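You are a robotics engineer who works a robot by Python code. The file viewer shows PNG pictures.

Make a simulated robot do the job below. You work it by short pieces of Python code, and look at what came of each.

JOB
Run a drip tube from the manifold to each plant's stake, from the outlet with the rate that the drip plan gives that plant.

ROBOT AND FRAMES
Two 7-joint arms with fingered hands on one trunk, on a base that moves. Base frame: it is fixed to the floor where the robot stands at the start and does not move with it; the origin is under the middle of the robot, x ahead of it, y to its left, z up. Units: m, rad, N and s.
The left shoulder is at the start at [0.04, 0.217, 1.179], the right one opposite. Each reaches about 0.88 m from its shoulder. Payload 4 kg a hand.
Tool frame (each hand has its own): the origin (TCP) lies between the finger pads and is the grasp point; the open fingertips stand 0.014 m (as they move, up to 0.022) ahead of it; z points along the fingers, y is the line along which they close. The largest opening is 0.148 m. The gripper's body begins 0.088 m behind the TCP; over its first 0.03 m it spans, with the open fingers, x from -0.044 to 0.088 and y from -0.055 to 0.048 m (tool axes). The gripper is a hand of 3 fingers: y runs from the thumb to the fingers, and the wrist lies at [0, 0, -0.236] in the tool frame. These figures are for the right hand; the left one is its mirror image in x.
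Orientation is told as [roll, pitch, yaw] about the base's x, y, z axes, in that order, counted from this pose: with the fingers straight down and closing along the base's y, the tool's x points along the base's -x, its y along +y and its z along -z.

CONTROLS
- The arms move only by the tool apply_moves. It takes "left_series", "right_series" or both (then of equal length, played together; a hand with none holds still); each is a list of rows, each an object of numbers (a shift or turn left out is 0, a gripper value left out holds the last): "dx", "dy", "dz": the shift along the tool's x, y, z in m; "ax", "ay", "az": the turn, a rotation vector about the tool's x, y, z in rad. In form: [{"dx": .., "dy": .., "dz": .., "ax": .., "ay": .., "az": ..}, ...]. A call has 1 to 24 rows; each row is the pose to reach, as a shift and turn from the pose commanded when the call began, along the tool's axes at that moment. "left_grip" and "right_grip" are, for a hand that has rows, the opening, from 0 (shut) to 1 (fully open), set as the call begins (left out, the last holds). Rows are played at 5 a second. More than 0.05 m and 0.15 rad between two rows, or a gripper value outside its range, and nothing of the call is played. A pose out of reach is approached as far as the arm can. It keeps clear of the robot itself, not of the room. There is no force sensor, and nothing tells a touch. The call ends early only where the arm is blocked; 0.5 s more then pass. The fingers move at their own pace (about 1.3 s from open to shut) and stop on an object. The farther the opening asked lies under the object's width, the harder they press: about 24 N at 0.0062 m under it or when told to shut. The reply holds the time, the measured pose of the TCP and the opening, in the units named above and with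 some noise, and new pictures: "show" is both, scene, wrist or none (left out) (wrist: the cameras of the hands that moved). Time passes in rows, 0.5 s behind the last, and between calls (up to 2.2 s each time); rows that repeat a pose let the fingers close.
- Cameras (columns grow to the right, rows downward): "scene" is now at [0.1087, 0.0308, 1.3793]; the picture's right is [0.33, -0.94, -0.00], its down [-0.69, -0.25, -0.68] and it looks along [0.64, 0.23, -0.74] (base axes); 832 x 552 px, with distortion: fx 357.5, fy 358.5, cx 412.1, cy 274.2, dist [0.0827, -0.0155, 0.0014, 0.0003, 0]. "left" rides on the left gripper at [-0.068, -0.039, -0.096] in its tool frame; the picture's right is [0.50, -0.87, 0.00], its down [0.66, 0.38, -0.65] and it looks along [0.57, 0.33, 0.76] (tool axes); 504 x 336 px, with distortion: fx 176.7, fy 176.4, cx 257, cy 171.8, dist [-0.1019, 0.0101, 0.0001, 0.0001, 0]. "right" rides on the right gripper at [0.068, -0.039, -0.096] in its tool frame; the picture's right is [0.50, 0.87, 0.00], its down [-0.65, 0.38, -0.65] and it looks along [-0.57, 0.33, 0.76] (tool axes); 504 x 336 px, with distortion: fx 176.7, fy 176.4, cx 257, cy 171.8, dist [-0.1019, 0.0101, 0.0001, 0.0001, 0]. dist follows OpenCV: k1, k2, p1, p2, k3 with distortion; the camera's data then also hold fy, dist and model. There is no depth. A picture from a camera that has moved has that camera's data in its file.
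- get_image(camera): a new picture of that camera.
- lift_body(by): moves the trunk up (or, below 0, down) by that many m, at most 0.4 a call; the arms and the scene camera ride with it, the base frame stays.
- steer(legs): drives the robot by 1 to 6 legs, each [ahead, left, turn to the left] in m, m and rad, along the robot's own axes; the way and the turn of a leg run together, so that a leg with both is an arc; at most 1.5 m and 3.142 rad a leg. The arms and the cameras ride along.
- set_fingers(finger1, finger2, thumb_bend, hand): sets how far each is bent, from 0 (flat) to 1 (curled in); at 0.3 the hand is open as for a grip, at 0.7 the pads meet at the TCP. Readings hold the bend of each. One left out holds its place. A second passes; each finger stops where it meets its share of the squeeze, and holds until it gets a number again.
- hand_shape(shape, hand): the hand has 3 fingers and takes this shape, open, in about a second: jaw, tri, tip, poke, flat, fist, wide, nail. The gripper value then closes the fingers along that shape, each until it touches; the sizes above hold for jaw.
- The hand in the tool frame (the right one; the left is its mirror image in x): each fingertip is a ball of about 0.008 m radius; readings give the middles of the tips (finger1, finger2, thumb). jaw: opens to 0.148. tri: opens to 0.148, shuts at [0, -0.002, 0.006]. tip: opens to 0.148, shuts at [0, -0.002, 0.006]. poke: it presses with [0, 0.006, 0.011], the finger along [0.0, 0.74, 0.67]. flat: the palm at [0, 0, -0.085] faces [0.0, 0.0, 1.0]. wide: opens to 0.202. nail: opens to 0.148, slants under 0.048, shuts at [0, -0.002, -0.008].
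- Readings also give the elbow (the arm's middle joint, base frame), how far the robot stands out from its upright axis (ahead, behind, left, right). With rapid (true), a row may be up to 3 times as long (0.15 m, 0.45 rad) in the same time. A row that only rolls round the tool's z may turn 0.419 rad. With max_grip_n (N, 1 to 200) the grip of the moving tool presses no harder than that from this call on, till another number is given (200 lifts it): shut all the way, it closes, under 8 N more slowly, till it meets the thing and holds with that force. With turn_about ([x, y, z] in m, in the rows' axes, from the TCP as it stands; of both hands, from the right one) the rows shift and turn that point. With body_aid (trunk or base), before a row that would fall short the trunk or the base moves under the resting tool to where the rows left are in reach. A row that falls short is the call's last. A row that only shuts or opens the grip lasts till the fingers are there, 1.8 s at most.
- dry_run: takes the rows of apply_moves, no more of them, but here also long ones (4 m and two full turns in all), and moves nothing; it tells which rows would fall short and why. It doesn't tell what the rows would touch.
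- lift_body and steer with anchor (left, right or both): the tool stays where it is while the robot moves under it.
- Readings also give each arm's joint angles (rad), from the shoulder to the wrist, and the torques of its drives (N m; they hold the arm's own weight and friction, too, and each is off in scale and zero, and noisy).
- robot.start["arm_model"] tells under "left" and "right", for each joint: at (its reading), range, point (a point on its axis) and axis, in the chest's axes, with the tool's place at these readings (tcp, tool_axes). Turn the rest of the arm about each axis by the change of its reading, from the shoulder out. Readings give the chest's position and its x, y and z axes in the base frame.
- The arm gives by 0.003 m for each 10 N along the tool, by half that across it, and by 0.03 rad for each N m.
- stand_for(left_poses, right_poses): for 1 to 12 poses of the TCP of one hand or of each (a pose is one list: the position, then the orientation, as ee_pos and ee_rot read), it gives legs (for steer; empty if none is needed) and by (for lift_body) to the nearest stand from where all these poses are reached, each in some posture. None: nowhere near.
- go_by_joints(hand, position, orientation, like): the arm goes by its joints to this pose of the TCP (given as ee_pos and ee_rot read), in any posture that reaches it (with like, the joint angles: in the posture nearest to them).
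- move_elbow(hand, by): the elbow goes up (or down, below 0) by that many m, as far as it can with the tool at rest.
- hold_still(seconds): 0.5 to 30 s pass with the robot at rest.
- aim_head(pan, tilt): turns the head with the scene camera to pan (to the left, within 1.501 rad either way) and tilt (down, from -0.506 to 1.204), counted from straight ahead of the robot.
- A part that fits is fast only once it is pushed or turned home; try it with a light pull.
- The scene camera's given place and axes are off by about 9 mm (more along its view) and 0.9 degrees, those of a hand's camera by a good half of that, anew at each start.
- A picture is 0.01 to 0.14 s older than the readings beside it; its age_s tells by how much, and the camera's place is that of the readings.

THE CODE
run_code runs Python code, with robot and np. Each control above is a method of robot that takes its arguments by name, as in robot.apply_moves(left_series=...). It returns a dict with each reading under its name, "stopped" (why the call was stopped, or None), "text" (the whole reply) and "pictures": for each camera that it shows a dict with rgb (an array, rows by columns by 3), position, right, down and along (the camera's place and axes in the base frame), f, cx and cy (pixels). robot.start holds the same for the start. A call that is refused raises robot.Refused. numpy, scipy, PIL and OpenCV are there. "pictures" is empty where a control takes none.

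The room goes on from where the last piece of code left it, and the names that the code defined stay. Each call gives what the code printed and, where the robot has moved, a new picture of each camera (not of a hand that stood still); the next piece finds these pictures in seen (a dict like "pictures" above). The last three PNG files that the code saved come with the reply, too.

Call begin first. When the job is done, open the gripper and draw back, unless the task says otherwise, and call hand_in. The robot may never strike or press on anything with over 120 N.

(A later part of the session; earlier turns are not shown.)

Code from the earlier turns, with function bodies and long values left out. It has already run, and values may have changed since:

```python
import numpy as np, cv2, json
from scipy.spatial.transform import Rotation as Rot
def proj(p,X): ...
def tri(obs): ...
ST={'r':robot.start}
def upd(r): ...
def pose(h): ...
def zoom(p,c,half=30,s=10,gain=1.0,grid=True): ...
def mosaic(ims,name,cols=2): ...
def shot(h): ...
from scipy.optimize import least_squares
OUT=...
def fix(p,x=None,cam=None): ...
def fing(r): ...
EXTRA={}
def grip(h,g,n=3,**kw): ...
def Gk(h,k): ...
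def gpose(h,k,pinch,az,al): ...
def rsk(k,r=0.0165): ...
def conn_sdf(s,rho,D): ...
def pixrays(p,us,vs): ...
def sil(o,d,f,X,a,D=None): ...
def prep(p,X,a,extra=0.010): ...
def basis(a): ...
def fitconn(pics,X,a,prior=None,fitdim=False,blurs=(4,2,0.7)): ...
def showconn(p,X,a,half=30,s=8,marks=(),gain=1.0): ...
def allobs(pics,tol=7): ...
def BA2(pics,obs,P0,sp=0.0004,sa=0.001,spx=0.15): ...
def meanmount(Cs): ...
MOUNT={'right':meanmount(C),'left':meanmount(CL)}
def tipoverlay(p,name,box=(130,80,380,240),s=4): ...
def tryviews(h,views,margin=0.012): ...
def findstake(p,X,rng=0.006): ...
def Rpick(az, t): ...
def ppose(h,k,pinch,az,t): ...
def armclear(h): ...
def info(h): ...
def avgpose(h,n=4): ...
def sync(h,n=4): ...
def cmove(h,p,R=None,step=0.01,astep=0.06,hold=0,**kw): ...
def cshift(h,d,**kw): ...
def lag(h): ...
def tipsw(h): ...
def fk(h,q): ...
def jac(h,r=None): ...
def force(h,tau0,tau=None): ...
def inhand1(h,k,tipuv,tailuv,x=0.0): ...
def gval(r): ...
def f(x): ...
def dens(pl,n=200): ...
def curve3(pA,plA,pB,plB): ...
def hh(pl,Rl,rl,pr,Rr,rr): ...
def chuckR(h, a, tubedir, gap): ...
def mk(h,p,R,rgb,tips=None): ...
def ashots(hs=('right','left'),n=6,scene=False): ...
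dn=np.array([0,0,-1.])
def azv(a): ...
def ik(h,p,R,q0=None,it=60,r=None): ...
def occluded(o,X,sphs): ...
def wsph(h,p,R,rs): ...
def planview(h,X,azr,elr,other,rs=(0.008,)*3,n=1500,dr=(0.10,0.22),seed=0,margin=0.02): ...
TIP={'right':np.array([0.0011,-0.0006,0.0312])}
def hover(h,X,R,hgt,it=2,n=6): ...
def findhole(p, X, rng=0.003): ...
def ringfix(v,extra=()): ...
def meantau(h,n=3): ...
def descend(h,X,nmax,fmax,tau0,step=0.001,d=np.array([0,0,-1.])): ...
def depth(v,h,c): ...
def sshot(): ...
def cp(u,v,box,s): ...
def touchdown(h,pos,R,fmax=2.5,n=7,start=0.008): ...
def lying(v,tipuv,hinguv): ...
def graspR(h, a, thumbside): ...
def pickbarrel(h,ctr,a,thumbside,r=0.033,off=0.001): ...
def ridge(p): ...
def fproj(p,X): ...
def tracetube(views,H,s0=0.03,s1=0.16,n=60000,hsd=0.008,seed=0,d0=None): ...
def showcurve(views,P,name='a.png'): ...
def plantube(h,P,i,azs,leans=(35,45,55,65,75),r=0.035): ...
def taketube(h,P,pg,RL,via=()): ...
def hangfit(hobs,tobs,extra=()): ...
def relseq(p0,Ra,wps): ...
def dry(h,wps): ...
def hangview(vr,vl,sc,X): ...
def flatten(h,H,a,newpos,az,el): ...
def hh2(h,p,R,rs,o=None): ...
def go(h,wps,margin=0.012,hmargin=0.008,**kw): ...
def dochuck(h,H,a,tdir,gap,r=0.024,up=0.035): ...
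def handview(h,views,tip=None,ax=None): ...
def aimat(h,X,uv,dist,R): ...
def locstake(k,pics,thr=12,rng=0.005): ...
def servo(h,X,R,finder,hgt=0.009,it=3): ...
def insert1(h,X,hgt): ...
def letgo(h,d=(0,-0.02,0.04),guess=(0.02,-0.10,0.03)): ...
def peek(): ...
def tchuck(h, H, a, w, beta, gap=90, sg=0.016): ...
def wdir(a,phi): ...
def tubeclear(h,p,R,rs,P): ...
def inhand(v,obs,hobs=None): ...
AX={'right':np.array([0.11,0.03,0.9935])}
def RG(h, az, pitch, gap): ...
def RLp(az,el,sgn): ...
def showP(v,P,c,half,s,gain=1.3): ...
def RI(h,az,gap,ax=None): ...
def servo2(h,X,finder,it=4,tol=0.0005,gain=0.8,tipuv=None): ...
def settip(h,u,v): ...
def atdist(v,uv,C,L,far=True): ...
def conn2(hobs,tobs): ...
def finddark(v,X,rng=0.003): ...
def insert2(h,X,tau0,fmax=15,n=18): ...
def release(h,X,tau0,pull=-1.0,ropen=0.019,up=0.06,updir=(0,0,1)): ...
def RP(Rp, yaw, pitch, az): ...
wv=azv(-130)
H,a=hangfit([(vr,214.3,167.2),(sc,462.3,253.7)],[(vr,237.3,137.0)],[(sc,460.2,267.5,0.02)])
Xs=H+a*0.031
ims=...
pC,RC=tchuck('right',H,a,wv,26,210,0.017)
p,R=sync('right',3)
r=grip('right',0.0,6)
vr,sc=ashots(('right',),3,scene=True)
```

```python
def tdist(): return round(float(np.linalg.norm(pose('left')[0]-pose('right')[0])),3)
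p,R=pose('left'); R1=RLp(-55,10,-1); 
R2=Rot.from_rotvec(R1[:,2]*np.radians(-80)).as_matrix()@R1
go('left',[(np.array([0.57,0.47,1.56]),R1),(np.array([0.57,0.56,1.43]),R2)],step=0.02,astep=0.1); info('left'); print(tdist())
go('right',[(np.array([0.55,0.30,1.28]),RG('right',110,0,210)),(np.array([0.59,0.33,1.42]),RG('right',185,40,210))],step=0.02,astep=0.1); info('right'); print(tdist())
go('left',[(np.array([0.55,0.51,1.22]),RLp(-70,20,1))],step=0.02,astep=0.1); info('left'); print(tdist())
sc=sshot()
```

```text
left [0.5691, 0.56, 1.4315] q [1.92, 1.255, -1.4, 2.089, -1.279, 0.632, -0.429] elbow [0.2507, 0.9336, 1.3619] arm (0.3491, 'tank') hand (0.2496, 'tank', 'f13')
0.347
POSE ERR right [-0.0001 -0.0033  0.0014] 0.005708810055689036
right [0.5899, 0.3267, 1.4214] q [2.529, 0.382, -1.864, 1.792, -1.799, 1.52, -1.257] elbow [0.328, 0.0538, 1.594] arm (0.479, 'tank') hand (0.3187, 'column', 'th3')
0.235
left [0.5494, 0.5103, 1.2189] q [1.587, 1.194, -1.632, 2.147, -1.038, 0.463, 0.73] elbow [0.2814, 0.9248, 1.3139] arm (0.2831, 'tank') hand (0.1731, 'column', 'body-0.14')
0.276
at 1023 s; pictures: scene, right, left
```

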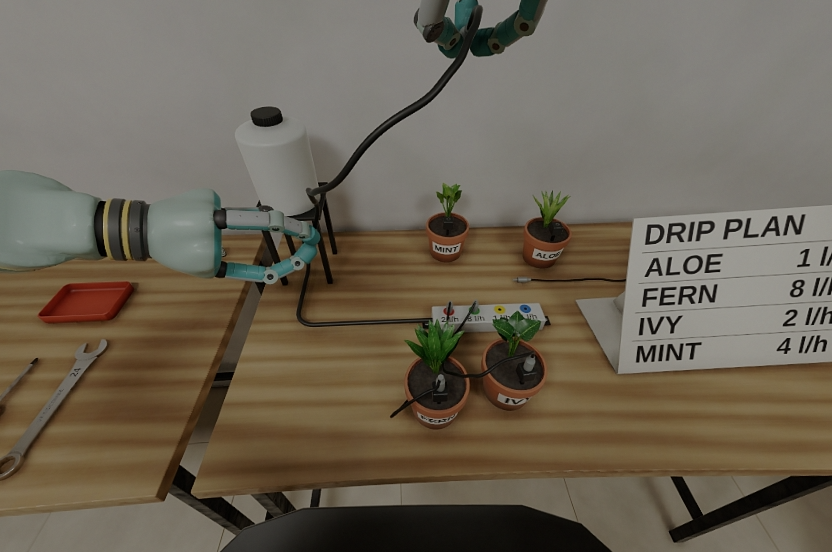

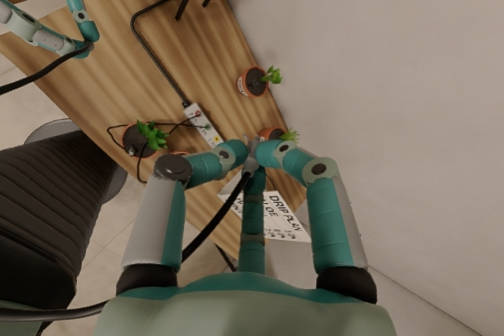

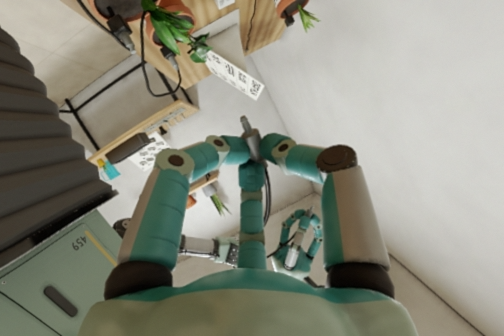

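```python
go('right',[(np.array([0.63,0.42,1.54]),RG('right',190,55,210))],step=0.02,astep=0.1); info('right'); print(tdist())
go('left',[(np.array([0.53,0.43,1.135]),RLp(-75,20,1))],step=0.015,astep=0.1); info('left'); print(tdist())
vl,sc=ashots(('left',),1,scene=True)
```

```text
right [0.6307, 0.4221, 1.5405] q [2.576, 0.155, -1.803, 1.436, -1.866, 1.445, -1.36] elbow [0.3225, 0.1341, 1.6215] arm (0.4904, 'tank') hand (0.3074, 'tank', 'th9')
0.343
left [0.5294, 0.4296, 1.1353] q [1.478, 0.984, -1.801, 2.161, -1.169, 0.183, 0.824] elbow [0.3448, 0.8859, 1.2848] arm (0.263, 'plant_fern') hand (0.0884, 'plant_fern', 'f19')
0.417
at 1028 s; pictures: scene, right, left
```

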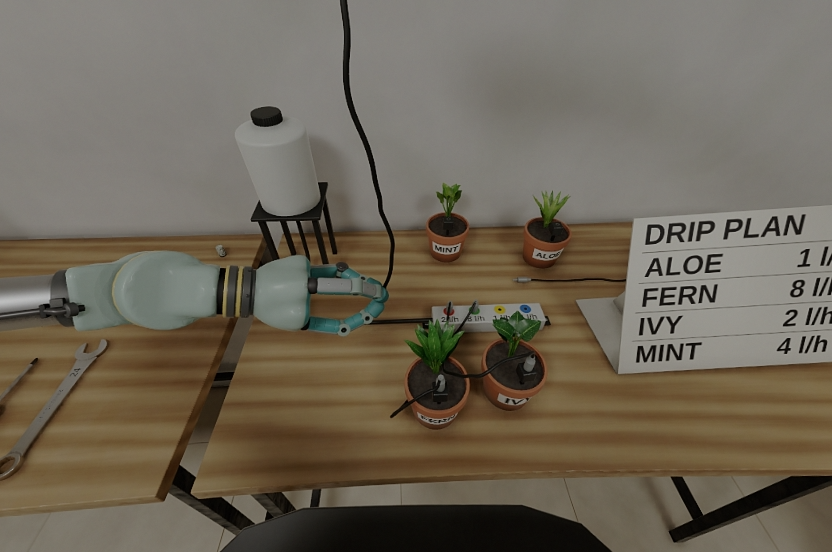

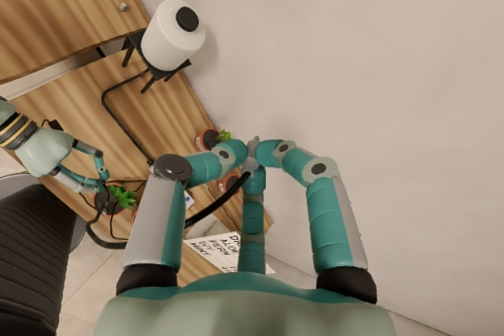

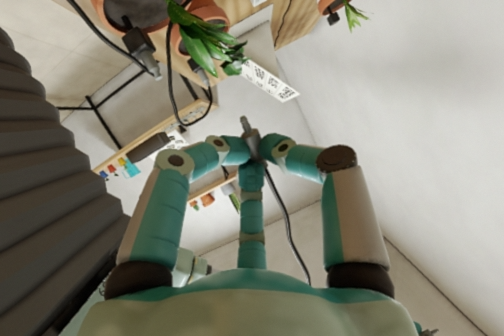

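```python
grip('left',gval(0.04),5); p,R=pose('left')
go('left',[(p-R[:,2]*0.08,R)],step=0.012)
pr,Rr=pose('right'); go('right',[(pr+[0.02,0,0.06],Rr)],step=0.008)
Hg=np.array([0.53,0.43,1.19]); wl=azv(130)
pC,RC=tchuck('left',Hg,dn,wl,26,210,0.017); pre=pC-RC[:,2]*0.06+wl*0.05
print(ik('left',pre,RC))
grip('left',gval(0.03),2); go('left',[(pre,RC)],step=0.03,astep=0.12); info('left')
upd(robot.hold_still(seconds=3))
vl,sc=ashots(('left',),2,scene=True)
mosaic([zoom(vl,proj(vl,Hg),40,8,1.2)[0],zoom(sc,proj(sc,Hg),40,8,1.4)[0]],'a.png',2)
```

```text
(array([ 2.2156,  0.8018, -1.8491,  2.3225, -1.7205,  1.2355,  1.3459]), np.float64(5.386692340100604e-05), array([0.3451, 0.8401, 1.4728]))
left [0.4787, 0.4898, 1.2328] q [2.25, 0.796, -1.871, 2.328, -1.696, 1.22, 1.354] elbow [0.3404, 0.836, 1.4772] arm (0.3653, 'tank') hand (0.1243, 'column', 'f13')
at 1044 s; pictures: scene, right, left, a.png
```

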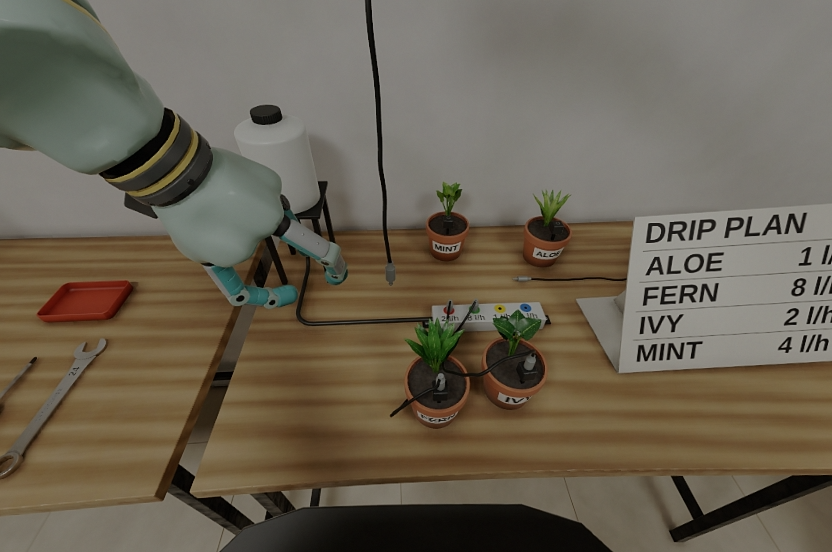

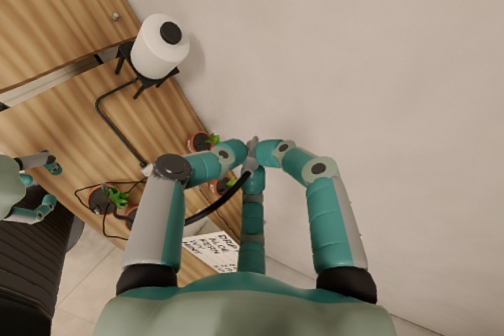

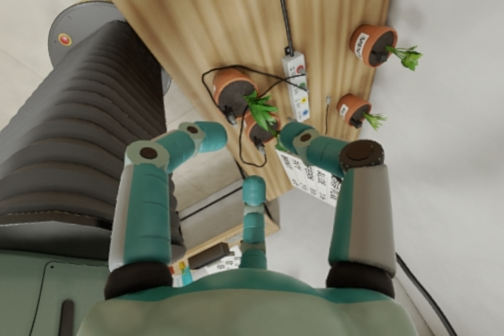

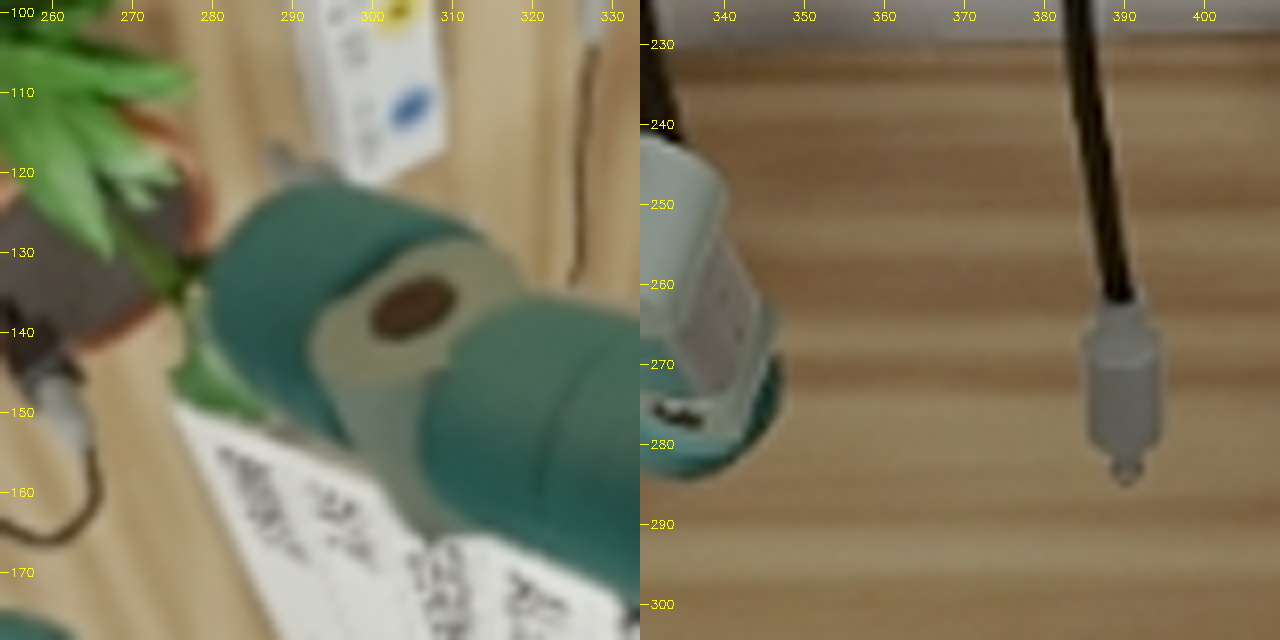

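```python
T,e=tri([(vl,287.7,117.7),(sc,390.3,284.6)]); H=T+[0,0,0.044]; print(T,e,proj(sc,H)); a=dn.copy(); Xs=H+a*0.031
pC,RC=tchuck('left',H,a,wl,26,210,0.0165)
go('left',[(pC+wl*0.03,RC),(pC,RC)],step=0.01); p,R=sync('left',3); cmove('left',pC,RC); print((pC-p)*1000)
vl,sc=ashots(('left',),3,scene=True)
mosaic([showconn(v,Xs,a,30,8,gain=1.3) for v in (vl,sc)],'a.png',2)
```

```text
[0.5479 0.4081 1.1346] [array([0.2, 0.1]), array([-0.1,  0.2])] [388.5442 261.6965]
[-0.2767 -1.5858  0.246 ]
at 1052 s; pictures: scene, left, a.png
```

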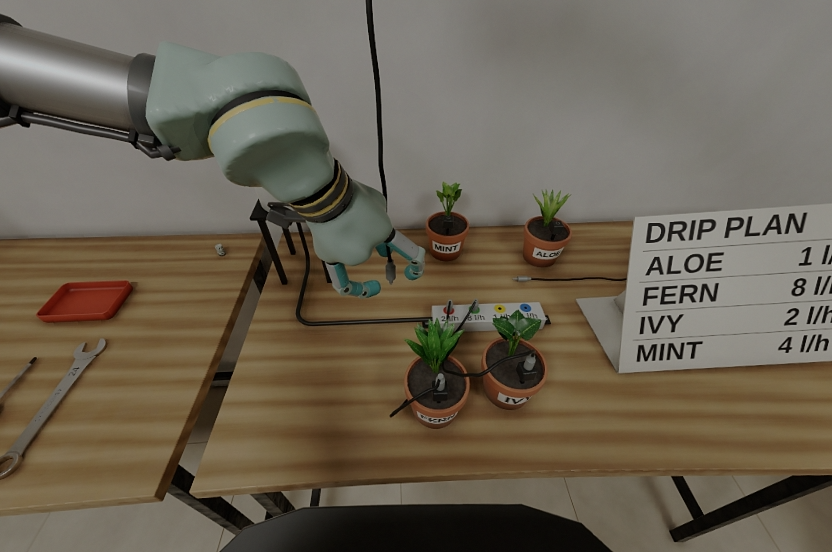

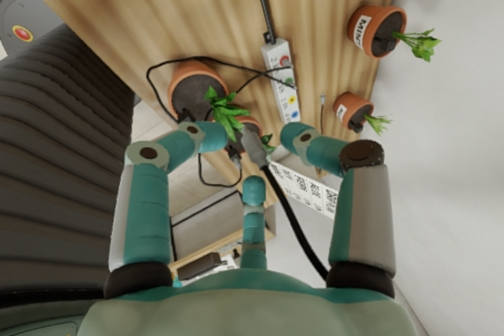

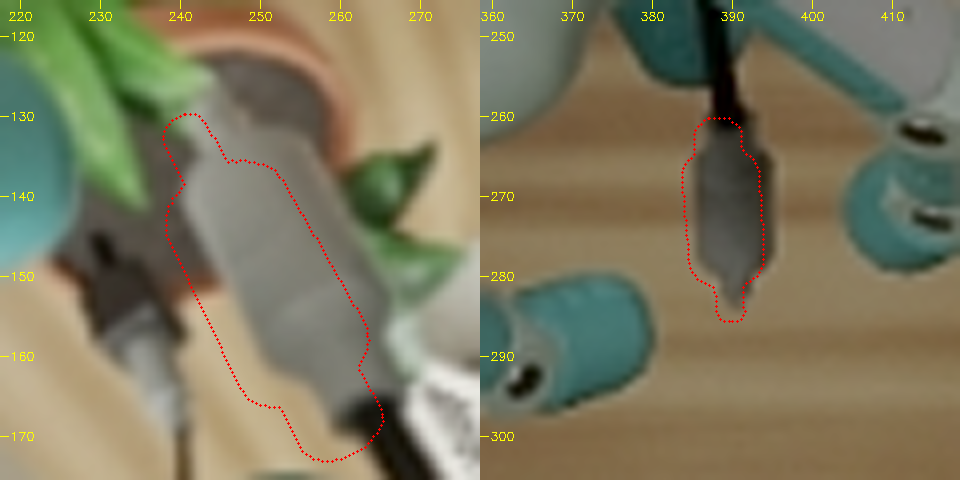

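```python
H2,e=tri([(vl,262.8,166.8),(sc,389.8,261.3)]); print(H2,(H2-H)*1000,e)
cshift('left',H2-H); Xs=H2+a*0.031
vl,sc=ashots(('left',),3,scene=True); im0=[showconn(v,Xs,a,30,7,gain=1.3) for v in (vl,sc)]
mosaic(im0,'a.png',2)
```

```text
[0.5507 0.4064 1.1763] [ 2.8036 -1.6949 -2.2451] [array([0.7, 0.3]), array([-0.2,  0.4])]
at 1054 s; pictures: scene, a.png
```

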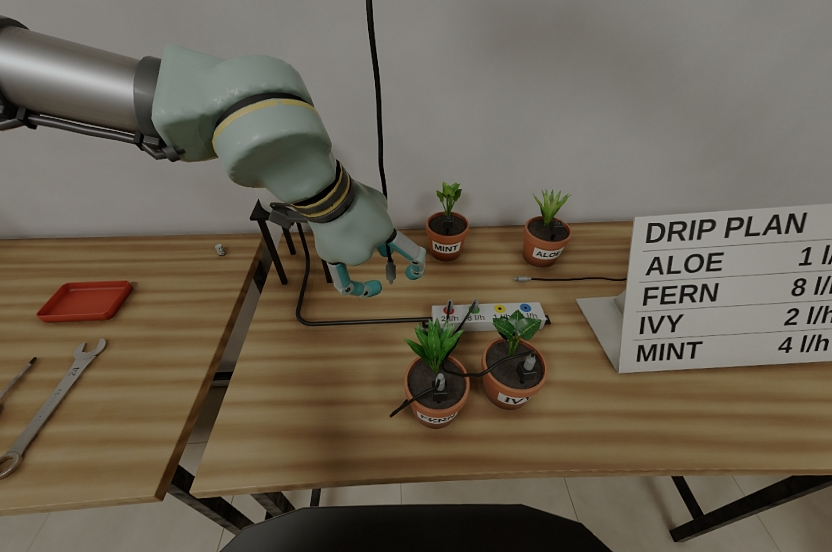

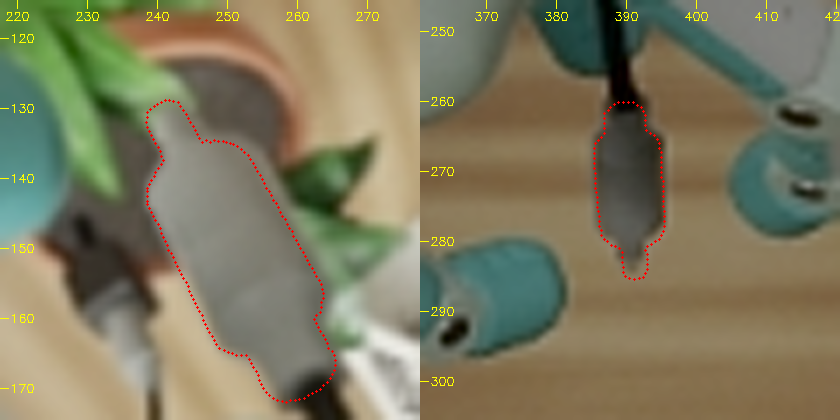

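```python
r=grip('left',0.0,6,max_grip_n=200); print(r['left_gripper_width'],r['left_fingertips'])
vl,sc=ashots(('left',),2,scene=True)
handview('left',[vl,sc],np.array([-0.0035,0.002,0.031]),np.array([-0.11,0.04,0.993]))
for h in ('left','right'): print(h, [ (proj(MOUNT[h],np.array(t_))) for t_ in ([0,0,0.2],[0,0,0.12],[0,0,0.06])])
```

```text
0.0114 [[-0.0086, 0.0065, 0.0043], [0.0099, 0.0058, 0.0046], [-0.0005, -0.0136, 0.0044]]
left [array([255.2593,  85.8289]), array([254.685 , 102.4817]), array([253.9857, 123.1434])]
right [array([254.6593,  87.7494]), array([254.1071, 105.2292]), array([253.4465, 126.6189])]
at 1059 s; pictures: scene, left, a.png
```

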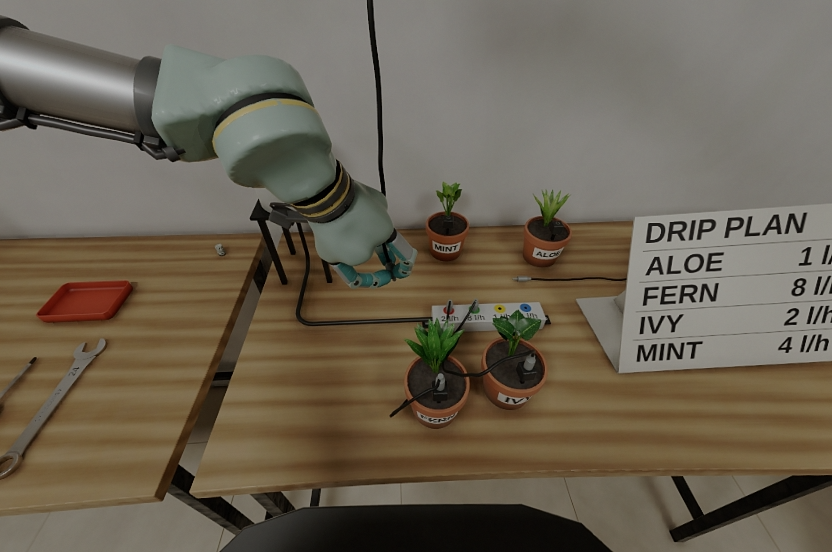

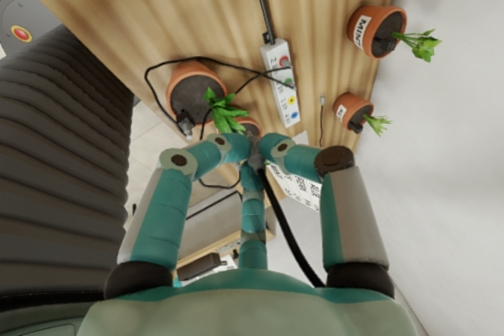

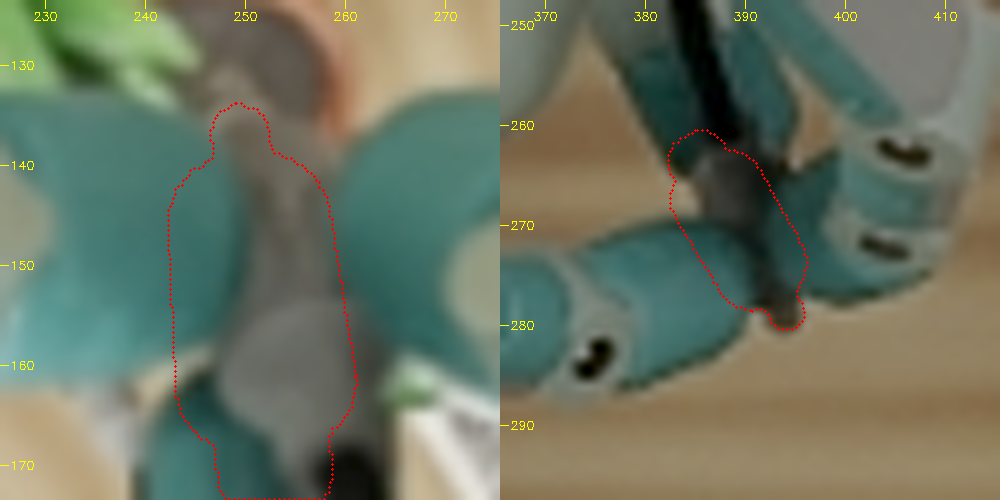

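```python
print(sc['position'])
go('right',[(np.array([0.60,0.30,1.42]),RG('right',170,25,210)),(np.array([0.56,0.26,1.36]),RG('right',110,0,210))],step=0.02,astep=0.1)
go('left',[(np.array([0.52,0.46,1.30]),RG('left',-70,-35,210))],step=0.02,astep=0.1)
go('right',[(np.array([0.52,0.30,1.31]),RG('right',70,-35,210))],step=0.02,astep=0.1); info('left');info('right')
vr,vl,sc=ashots(n=4,scene=True); TR=np.array(ST['r']['right_fingertips']);TL=np.array(ST['r']['left_fingertips'])
def tipz(v,h): return v['tcp']+v['Rt']@np.array([0,0,0.015])
mosaic([zoom(vr,(253,155),25,10,1.3)[0],zoom(sc,proj(sc,tipz(vr,'right')),25,10,1.4)[0],zoom(vl,(253,152),25,10,1.1)[0],zoom(sc,proj(sc,tipz(vl,'left')),25,10,1.4)[0]],'a.png',2)
```

```text
[0.206  0.3774 1.4986]
left [0.5201, 0.4595, 1.3008] q [2.175, 0.805, -1.724, 2.047, -1.412, 1.206, 0.724] elbow [0.3486, 0.8397, 1.4645] arm (0.3269, 'tank') hand (0.2077, 'column', 'f13')
right [0.5178, 0.3017, 1.3103] q [2.227, 0.792, -1.773, 2.028, -1.349, 1.175, 0.702] elbow [0.3445, -0.0764, 1.4754] arm (0.4085, 'plant_ivy') hand (0.2096, 'column', 'f13')
at 1075 s; pictures: scene, right, left, a.png
```

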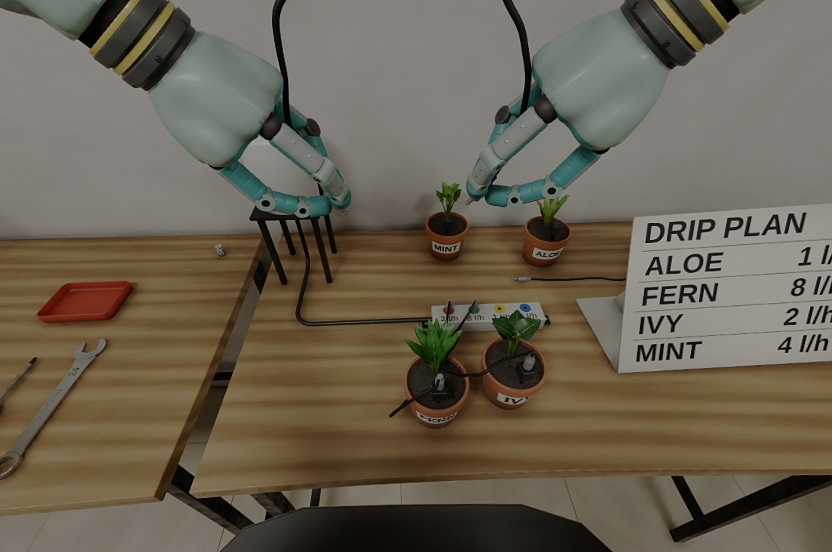

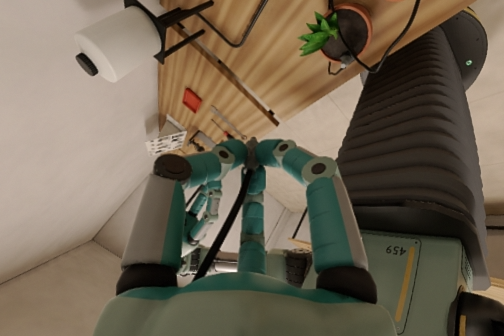

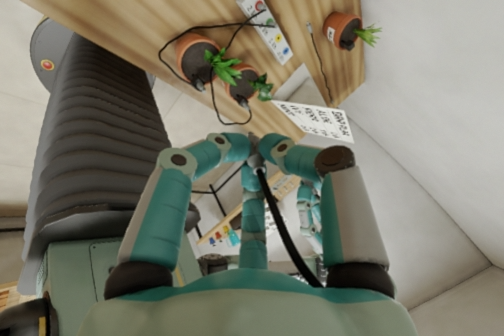

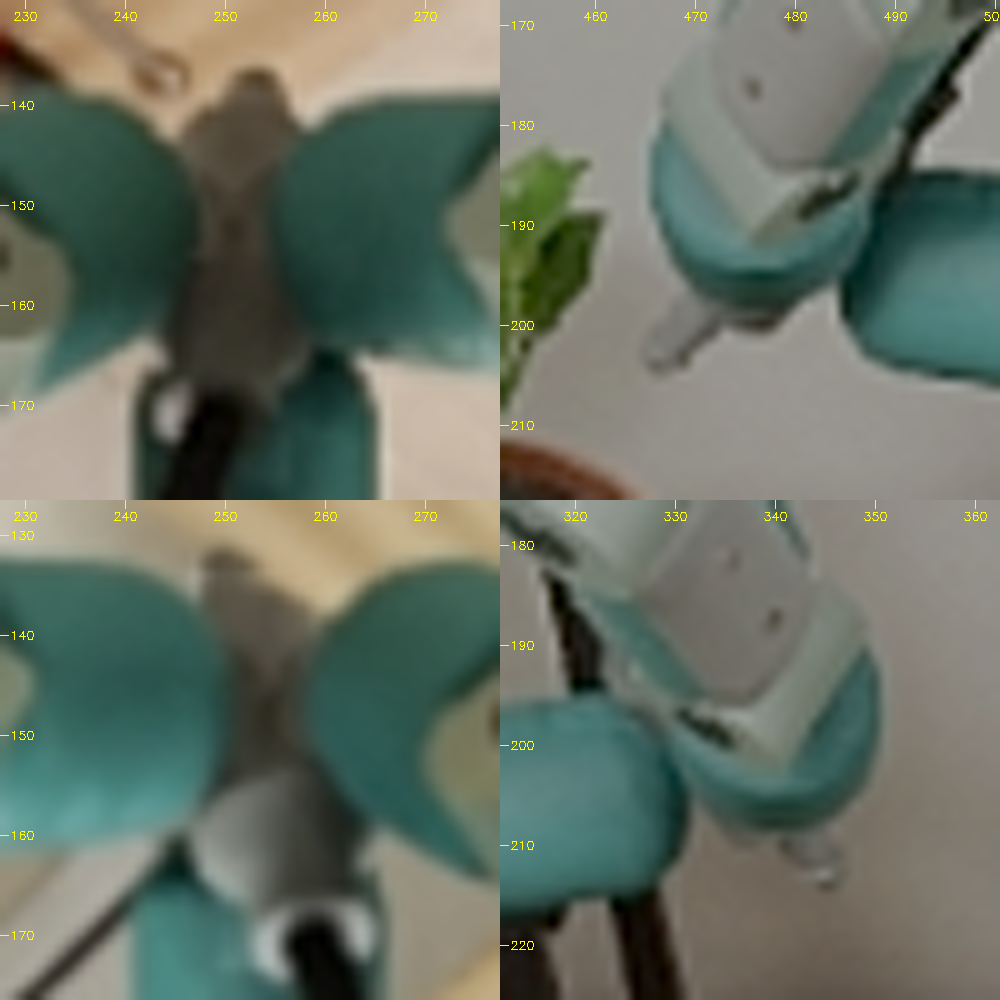

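```python
def ringc(tp):
    tp=np.array(tp); A_=2*(tp[1:,:2]-tp[0,:2]); c=np.linalg.solve(A_,(tp[1:,:2]**2).sum(1)-(tp[0,:2]**2).sum()); return np.r_[c,tp[:,2].mean()]
def avgtips(h,n=4):
    o=[]
    for i in range(n): upd(robot.hold_still(seconds=0.5)); o.append(ST['r'][h+'_fingertips'])
    return np.mean(o,0)
def ownfit(h,tuv,huv,tp,v=None,others=(),setit=True):
    m=MOUNT[h]; c=ringc(tp)
    def un(x): a=np.array([x[3],x[4],1.]); a/=np.linalg.norm(a); return x[:3],a
    def f(x):
        t,a=un(x); hg=t-a*0.044; pc=t-a*((t[2]-c[2])/a[2])
        r=[(proj(m,t)-tuv)/0.4,(proj(m,hg)-huv)/0.8,(pc-c)[:2]/0.0008]
        for o,u,w in others: r.append((proj(o,v['tcp']+v['Rt']@t)-[u,w])/1.0)
        return np.concatenate(r)
    s=least_squares(f,np.array([0,0,0.031,0,0]),x_scale=[1e-3]*3+[0.03]*2); t,a=un(s.x)
    print(h,'tip',np.round(t*1000,1),'ax',a.round(3),round(np.degrees(np.arccos(a[2])),1),'ring',np.round(c*1000,1),'res',np.round(s.fun,1))
    if setit: TIP[h]=t; AX[h]=a
    return t,a
TR=avgtips('right',3);TL=avgtips('left',3)
ownfit('right',(253,138.5),(249.3,171),TR); inhand(vr,[(vr,253,138.5),(sc,466.3,203.6)]); ownfit('right',(253,138.5),(249.3,171),TR,vr,[(sc,466.3,203.6)])
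ownfit('left',(250.2,133.7),(258.7,170.7),TL); inhand(vl,[(vl,250.2,133.7),(sc,345.3,213.3)]); ownfit('left',(250.2,133.7),(258.7,170.7),TL,vl,[(sc,345.3,213.3)])
```

```text
right tip [ 1.1 -0.6 34.2] ax [0.032 0.03  0.999] 2.5 ring [ 0.4 -1.1  5.1] res [ 0.1  0.   0.3  0.  -0.2 -0.5]
tip [ 2.2488 -0.783  32.6719] [[0.5, -0.1], [-0.2, -0.4]] ring [ 0.8641 -0.8609  5.0667] axis [0.0501 0.0028 0.9987] 2.87609153131578
right tip [ 1.7 -0.9 33.2] ax [0.035 0.031 0.999] 2.7 ring [ 0.4 -1.1  5.1] res [ 0.3 -0.1  0.2  0.5  0.5 -0.8 -1.  -0.3]
left tip [-4.3  0.7 32.2] ax [-0.175  0.084  0.981] 11.2 ring [ 0.5 -1.7  5.1] res [ 0.  -0.   0.  -0.  -0.   0.1]
tip [-4.8629  1.0906 31.8997] [[-0.7, -0.1], [0.3, -0.5]] ring [ 0.5249 -1.6733  5.0667] axis [-0.1959  0.1005  0.9755] 12.717020077030712
left tip [-4.5  0.7 32. ] ax [-0.177  0.085  0.98 ] 11.3 ring [ 0.5 -1.7  5.1] res [-0.3 -0.1  0.1  0.1 -0.2  0.1  0.7 -0.8]
at 1078 s; pictures: scene
```

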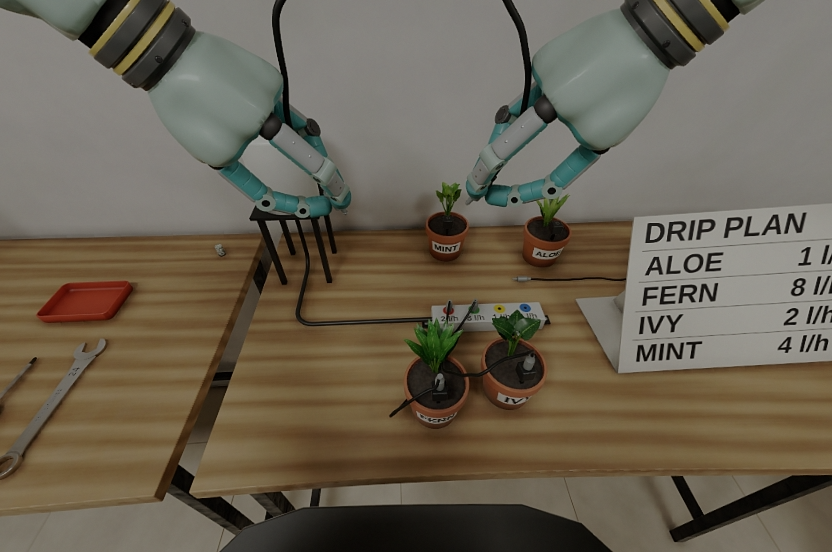

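```python
X=OUT['blue']; RV=RI('right',55,210); RLc=RG('left',-70,-15,210)
go('right',[(np.array([0.62,0.22,1.22]),RV)],step=0.02,astep=0.1)
go('left',[(np.array([0.64,0.42,1.20]),RLc)],step=0.02,astep=0.1)
go('right',[(np.array([0.70,0.15,1.08]),RV)],step=0.02,astep=0.1); print(tdist())
go('left',[(np.array([0.71,0.39,1.09]),RLc)],step=0.02,astep=0.1); info('left')
go('right',[(X+[0,0,0.07]-RV@TIP['right'],RV),(X+[0,0,0.018]-RV@TIP['right'],RV)],step=0.012,margin=0.006); info('right'); print(tdist())
v,vl=ashots(n=2); 
def showtip(v,h,X=None,half=25,s=12,gain=1.4):
    im,(u0,v0,s)=zoom(v,(253,150),half,s,gain)
    for w,c in [(proj(MOUNT[h],TIP[h]),(255,0,0)),(proj(MOUNT[h],TIP[h]-AX[h]*0.044),(255,0,0))]+([(proj(v,X),(0,255,255))] if X is not None else []):
        w=(w-[u0,v0]+.5)*s; cv2.drawMarker(im,(int(w[0]),int(w[1])),c,cv2.MARKER_CROSS,10,1)
    return im
mosaic([showtip(v,'right',X)],'a.png',1)
```

```text
POSE ERR right [0.0026 0.001  0.0016] 0.00902368393053349
POSE ERR left [ 0.0015 -0.0024  0.0017] 0.008387347824059612
0.299
left [0.7106, 0.3922, 1.0902] q [1.763, 0.192, -1.946, 1.114, -1.513, 1.307, 0.278] elbow [0.4768, 0.6371, 1.3729] arm (0.1181, 'tank') hand (0.0825, 'tank', 'cam')
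right [0.7078, 0.1309, 0.9393] q [1.583, 0.447, -2.155, 1.037, -1.562, 1.22, 0.244] elbow [0.4619, 0.0252, 1.3004] arm (0.0826, 'board') hand (0.0378, 'manifold', 'f19')
0.302
at 1094 s; pictures: scene, right, left, a.png
```

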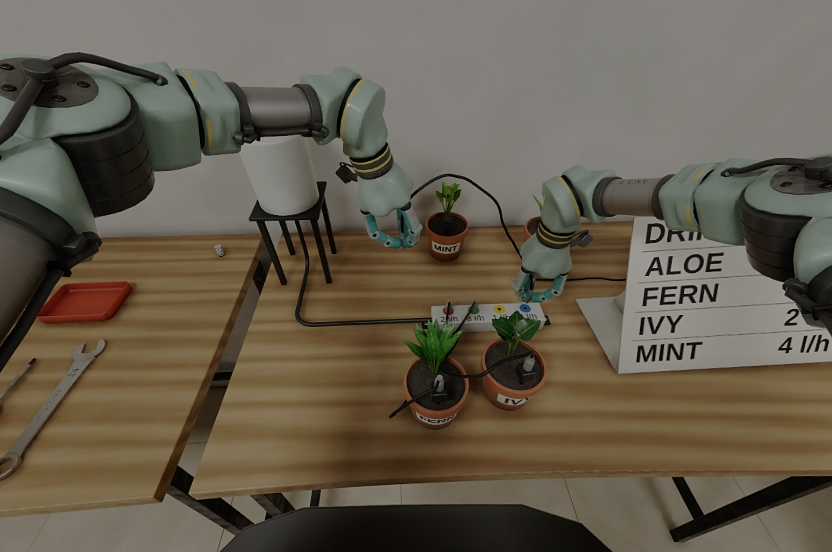

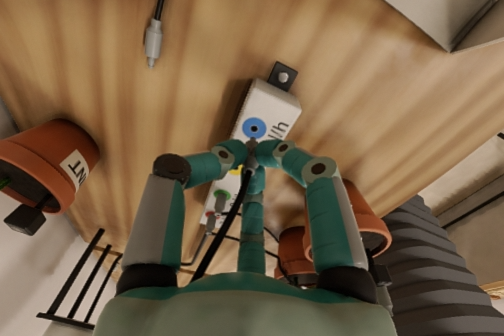

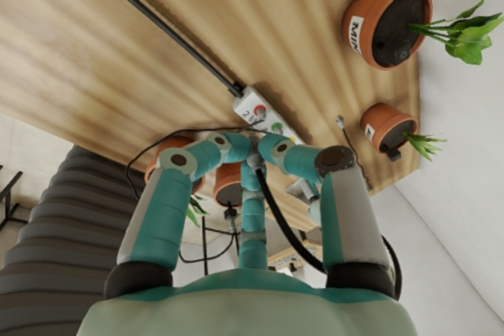

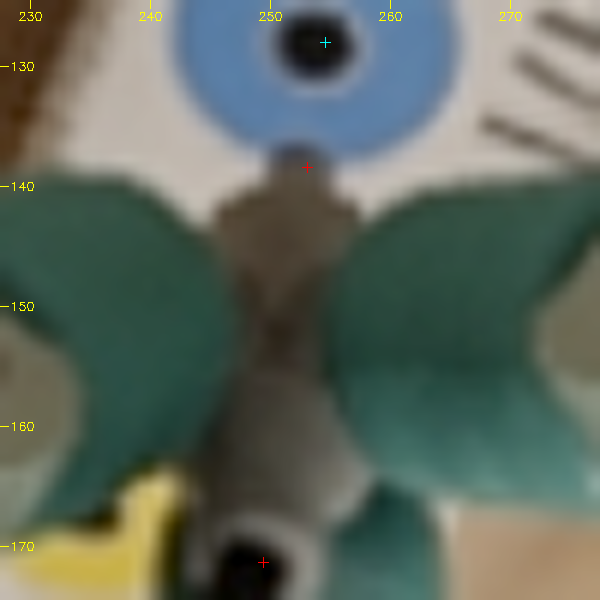

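```python
print(proj(MOUNT['right'],TIP['right']))
TR=avgtips('right',3); t_old=TIP['right'].copy(); ownfit('right',(252.4,138.6),(248.4,171.7),TR); TIP['right']=t_old; settip('right',252.4,138.6)
RV=RI('right',55,210)
sync('right',2); cmove('right',X+[0,0,0.009]-RV@TIP['right'],RV)
v,im,e=servo2('right',X,lambda v:finddark(v,X),it=5,gain=0.7); mosaic([im],'a.png',1)
```

```text
[253.1307 138.4763]
right tip [ 1.1 -1.3 33.6] ax [0.041 0.028 0.999] 2.9 ring [ 0.  -1.8  4.8] res [ 0.1  0.   0.2  0.  -0.1 -0.3]
[ 1.313  -1.3875 33.1458]
tip-hole mm [-0.99  0.58  8.3 ] hole-map [1.2 0.1 0. ]
tip-hole mm [ 0.22 -0.48  9.67] hole-map [1.2 1.3 0. ]
tip-hole mm [ 0.22 -0.48  9.67] hole-map [1.2 1.3 0. ]
tip-hole mm [ 0.22 -0.34  9.67] hole-map [1.2 1.2 0. ]
at 1106 s; pictures: scene, right, a.png
```

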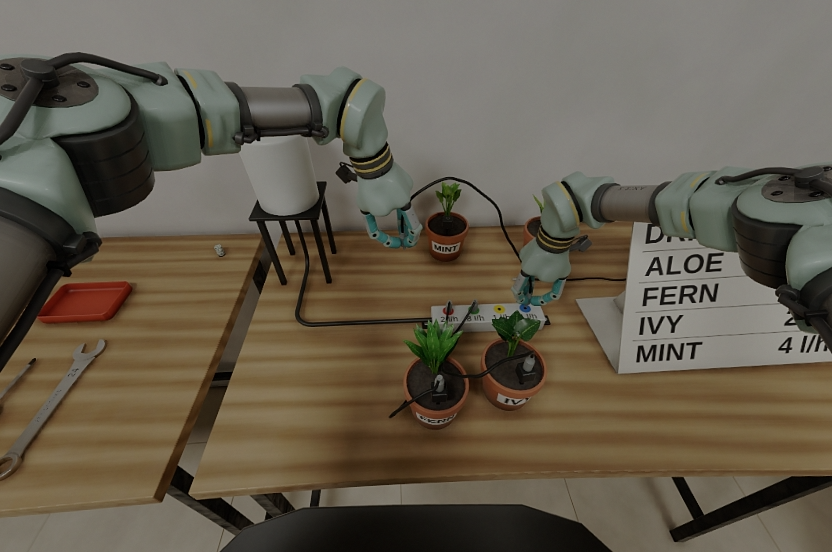

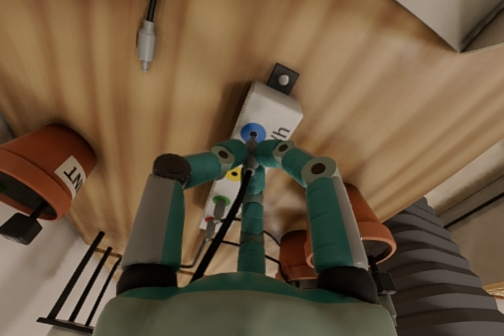

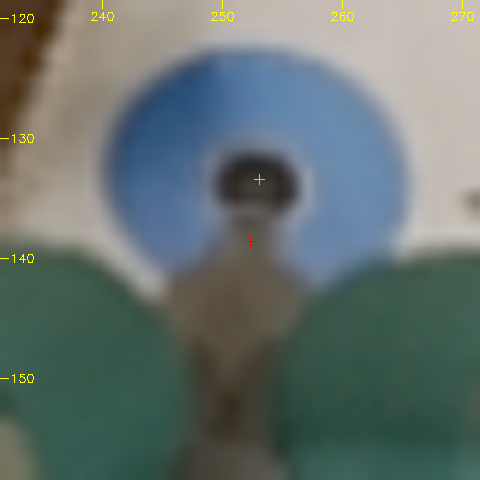

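```python
tau0=insert1('right',X,0.0095)
p,R=pose('right'); d=(p+R@TIP['right']-X)[2]; print(d)
if d<-0.0035: insert2('right',X,tau0)
v=fix(shot('right')); mosaic([zoom(v,(253,148),20,12,1.6)[0]],'a.png',1)
```

```text
0 tip [ 2.  -0.   0.2] cmd 2.0 F [-0.5 -0.3  0.1]
1 tip [ 0.1  0.1 -1. ] cmd 1.0 F [-0.8 -0.3  1.3]
2 tip [ 0.1  0.2 -1.5] cmd 0.0 F [-0.6 -0.6  1.9]
3 tip [ 0.5  1.1 -1.6] cmd -1.0 F [-0.3 -0.7  1.6]
4 tip [ 0.5  1.1 -2.2] cmd -2.0 F [-0.1 -0.6  3. ]
5 tip [ 1.9  1.7 -4.2] cmd -3.0 F [-0.7 -1.4  3.4]
6 tip [ 2.1  1.6 -4.6] cmd -4.0 F [-0.4 -1.   3.6]
7 tip [ 1.9  0.9 -4.1] cmd -5.0 F [-0.7 -1.1  3.7]
8 tip [ 2.1  0.9 -4.6] cmd -6.0 F [-1.  -1.4  5.2]
9 tip [ 1.8  1.6 -5.2] cmd -7.0 F [-1.1 -1.5  5.7]
10 tip [ 1.9  1.6 -5.6] cmd -8.0 F [-1.3 -1.7  7.6]
-0.005625076024178832
0 tip [ 1.8  0.  -6. ] F [-2.  -2.   9.1]
1 tip [ 1.9  0.  -6.2] F [-2.4 -2.4  9.5]
2 tip [ 1.1  1.4 -7.3] F [-2.8 -2.5  8.4]
3 tip [  2.9   1.1 -10.5] F [-2.7 -2.1  8.2]
4 tip [  2.8   1.  -10.9] F [-2.5 -2.1  7.8]
5 tip [  2.9   0.9 -11. ] F [-2.7 -2.3  9. ]
6 tip [  2.9  -0.1 -11.8] F [-2.9 -2.1 11.1]
7 tip [  3.    0.1 -11.9] F [-3.6 -3.3 13.2]
8 tip [  3.    0.1 -11.9] F [-4.  -3.5 13.5]
9 tip [  3.   -0.1 -12.1] F [-4.4 -2.8 15.5]
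at 1127 s; pictures: scene, right, a.png
```

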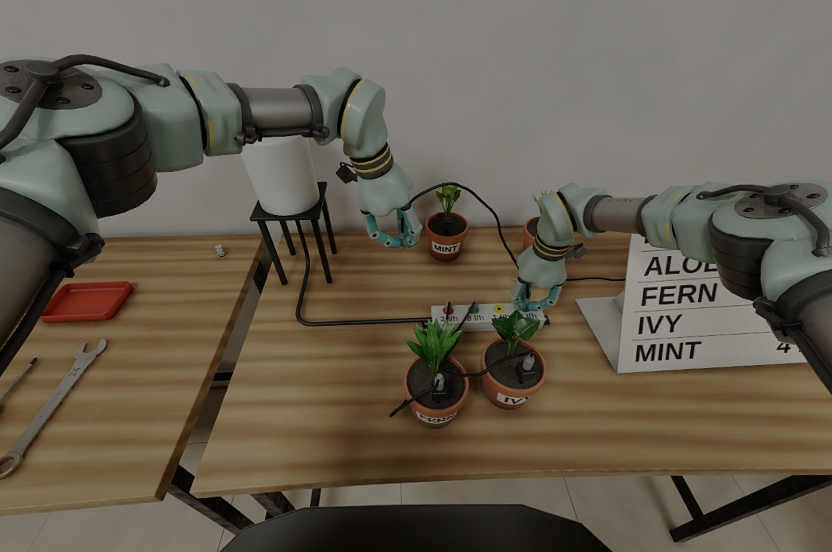

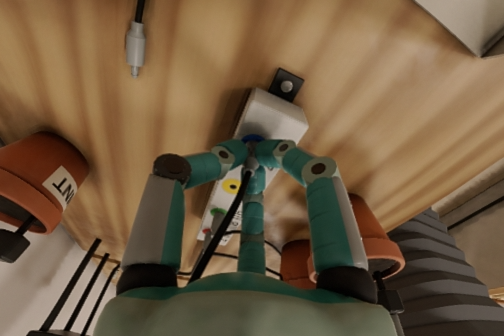

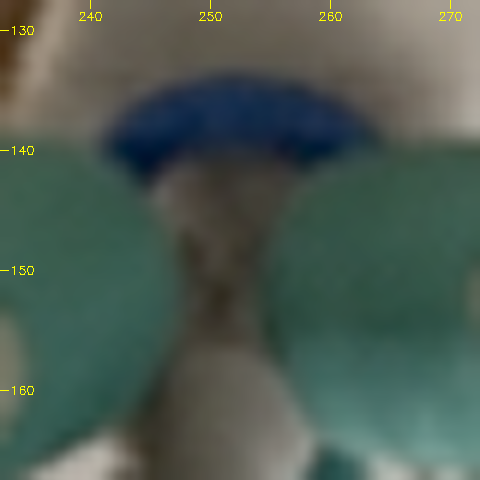

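```python
release('right',X,tau0,pull=-1.5,up=0.06,updir=(-0.05,-0.06,1))
EXTRA['plug_blue']=(X[:2],0.008,X[2],X[2]+0.04)
```

```text
tip [  2.9  -0.1 -11.7] F [-2.9 -3.   8.5]
tip [  2.8   0.  -11.6] F [-2.5 -3.   6.7]
tip [  2.6  -0.  -11.5] F [-1.6 -1.9  4.4]
tip [  2.5  -0.1 -11.4] F [-0.9 -1.5  2.8]
tip [  1.3   0.7 -10.9] F [-0.9 -1.1  0.5]
tip [  1.3   0.6 -10.7] F [-0.9 -0.6 -2.3]
eased [[0.011, 0.0065, 0.0051], [-0.0108, 0.0055, 0.0047], [-0.0007, -0.014, 0.0053]]
open [[0.017, 0.0106, 0.0058], [-0.0159, 0.009, 0.0059], [-0.0004, -0.0184, 0.0058]]
at 1147 s; pictures: scene, right, a.png
```

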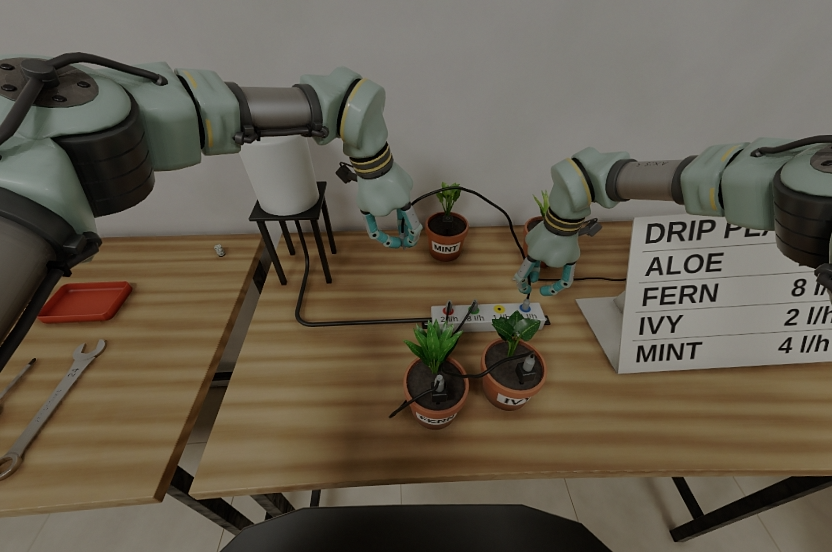

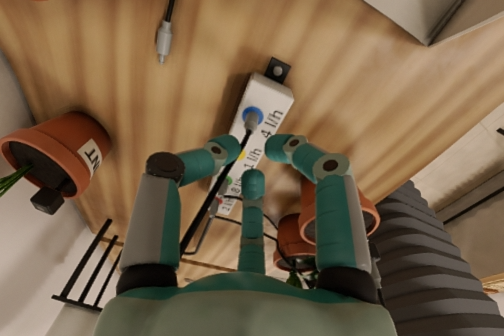

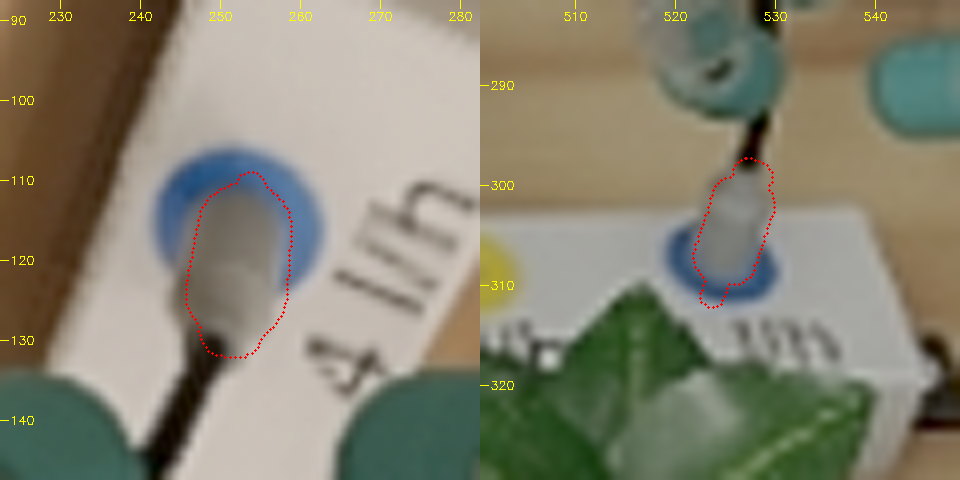

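```python
p,R=pose('right'); go('right',[(p+[-0.025,-0.025,0.04],R),(p+[-0.07,-0.04,0.14],R),(np.array([0.50,0.08,1.36]),RG('right',150,20,210))],step=0.02,margin=0.008); info('right')
print(ST['r']['robot x, y, heading'])
r=upd(robot.steer(legs=[[-0.005,-0.165,0],[0,0,-0.87]],anchor='left')); print(r['stopped'],r['robot x, y, heading'],r['stands out']); info('left');info('right')
r=upd(robot.aim_head(pan=0.85,tilt=0.75))
```

```text
Traceback (most recent call last):
  File "code161", line 1, in <module>
    p,R=pose('right'); go('right',[(p+[-0.025,-0.025,0.04],R),(p+[-0.07,-0.04,0.14],R),(np.array([0.50,0.08,1.36]),RG('right',150,20,210))],step=0.02,margin=0.008); info('right')
                       ~~^^^^^^^^^^^^^^^^^^^^^^^^^^^^^^^^^^^^^^^^^^^^^^^^^^^^^^^^^^^^^^^^^^^^^^^^^^^^^^^^^^^^^^^^^^^^^^^^^^^^^^^^^^^^^^^^^^^^^^^^^^^^^^^^^^^^^^^^^^
  File "code83", line 11, in go
    return _go(h,wps,margin,**kw)
  File "code19", line 8, in go
    if c[0]<min(margin,c0[0]-0.0005): raise RuntimeError('clearance %s'%(c,))
                                      ^^^^^^^^^^^^^^^^^^^^^^^^^^^^^^^^^^^^^^^
RuntimeError: clearance (0.0022, 'board', 'cam')
at 1147 s; pictures: none, as the robot has not moved
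```

```python
p,R=pose('right'); go('right',[(p+[-0.025,-0.01,0.04],R),(p+[-0.07,0.0,0.15],R),(np.array([0.50,0.08,1.36]),RG('right',150,20,210))],step=0.02,margin=0.012); info('right')
print(ST['r']['robot x, y, heading'])
r=upd(robot.steer(legs=[[-0.005,-0.165,0],[0,0,-0.87]],anchor='left')); print(r['stopped'],r['robot x, y, heading'],r['stands out']); info('left');info('right')
r=upd(robot.aim_head(pan=0.85,tilt=0.75))
```

```text
right [0.4993, 0.0807, 1.3597] q [2.66, 0.852, -2.065, 1.99, -1.848, 2.021, -1.278] elbow [0.2529, -0.094, 1.5373] arm (0.4975, 'plant_ivy') hand (0.2453, 'column', 'f23')
[0.0833, 0.3761, 0.001]
None [0.0778, 0.2178, -0.869] [0.473, 0.276, 0.719, 0.548]
left [0.7095, 0.3966, 1.0903] q [2.175, 1.969, -1.878, 1.854, -2.271, 2.012, -0.056] elbow [0.473, 0.6159, 1.238] arm (0.1143, 'tank') hand (0.079, 'tank', 'cam')
right [0.1213, -0.2963, 1.3603] q [2.651, 0.85, -2.066, 1.986, -1.85, 2.014, -1.276] elbow [-0.1737, -0.2274, 1.5391] arm (0.7136, 'board') hand (0.2485, 'column', 'f23')
at 1167 s; pictures: scene, right
```

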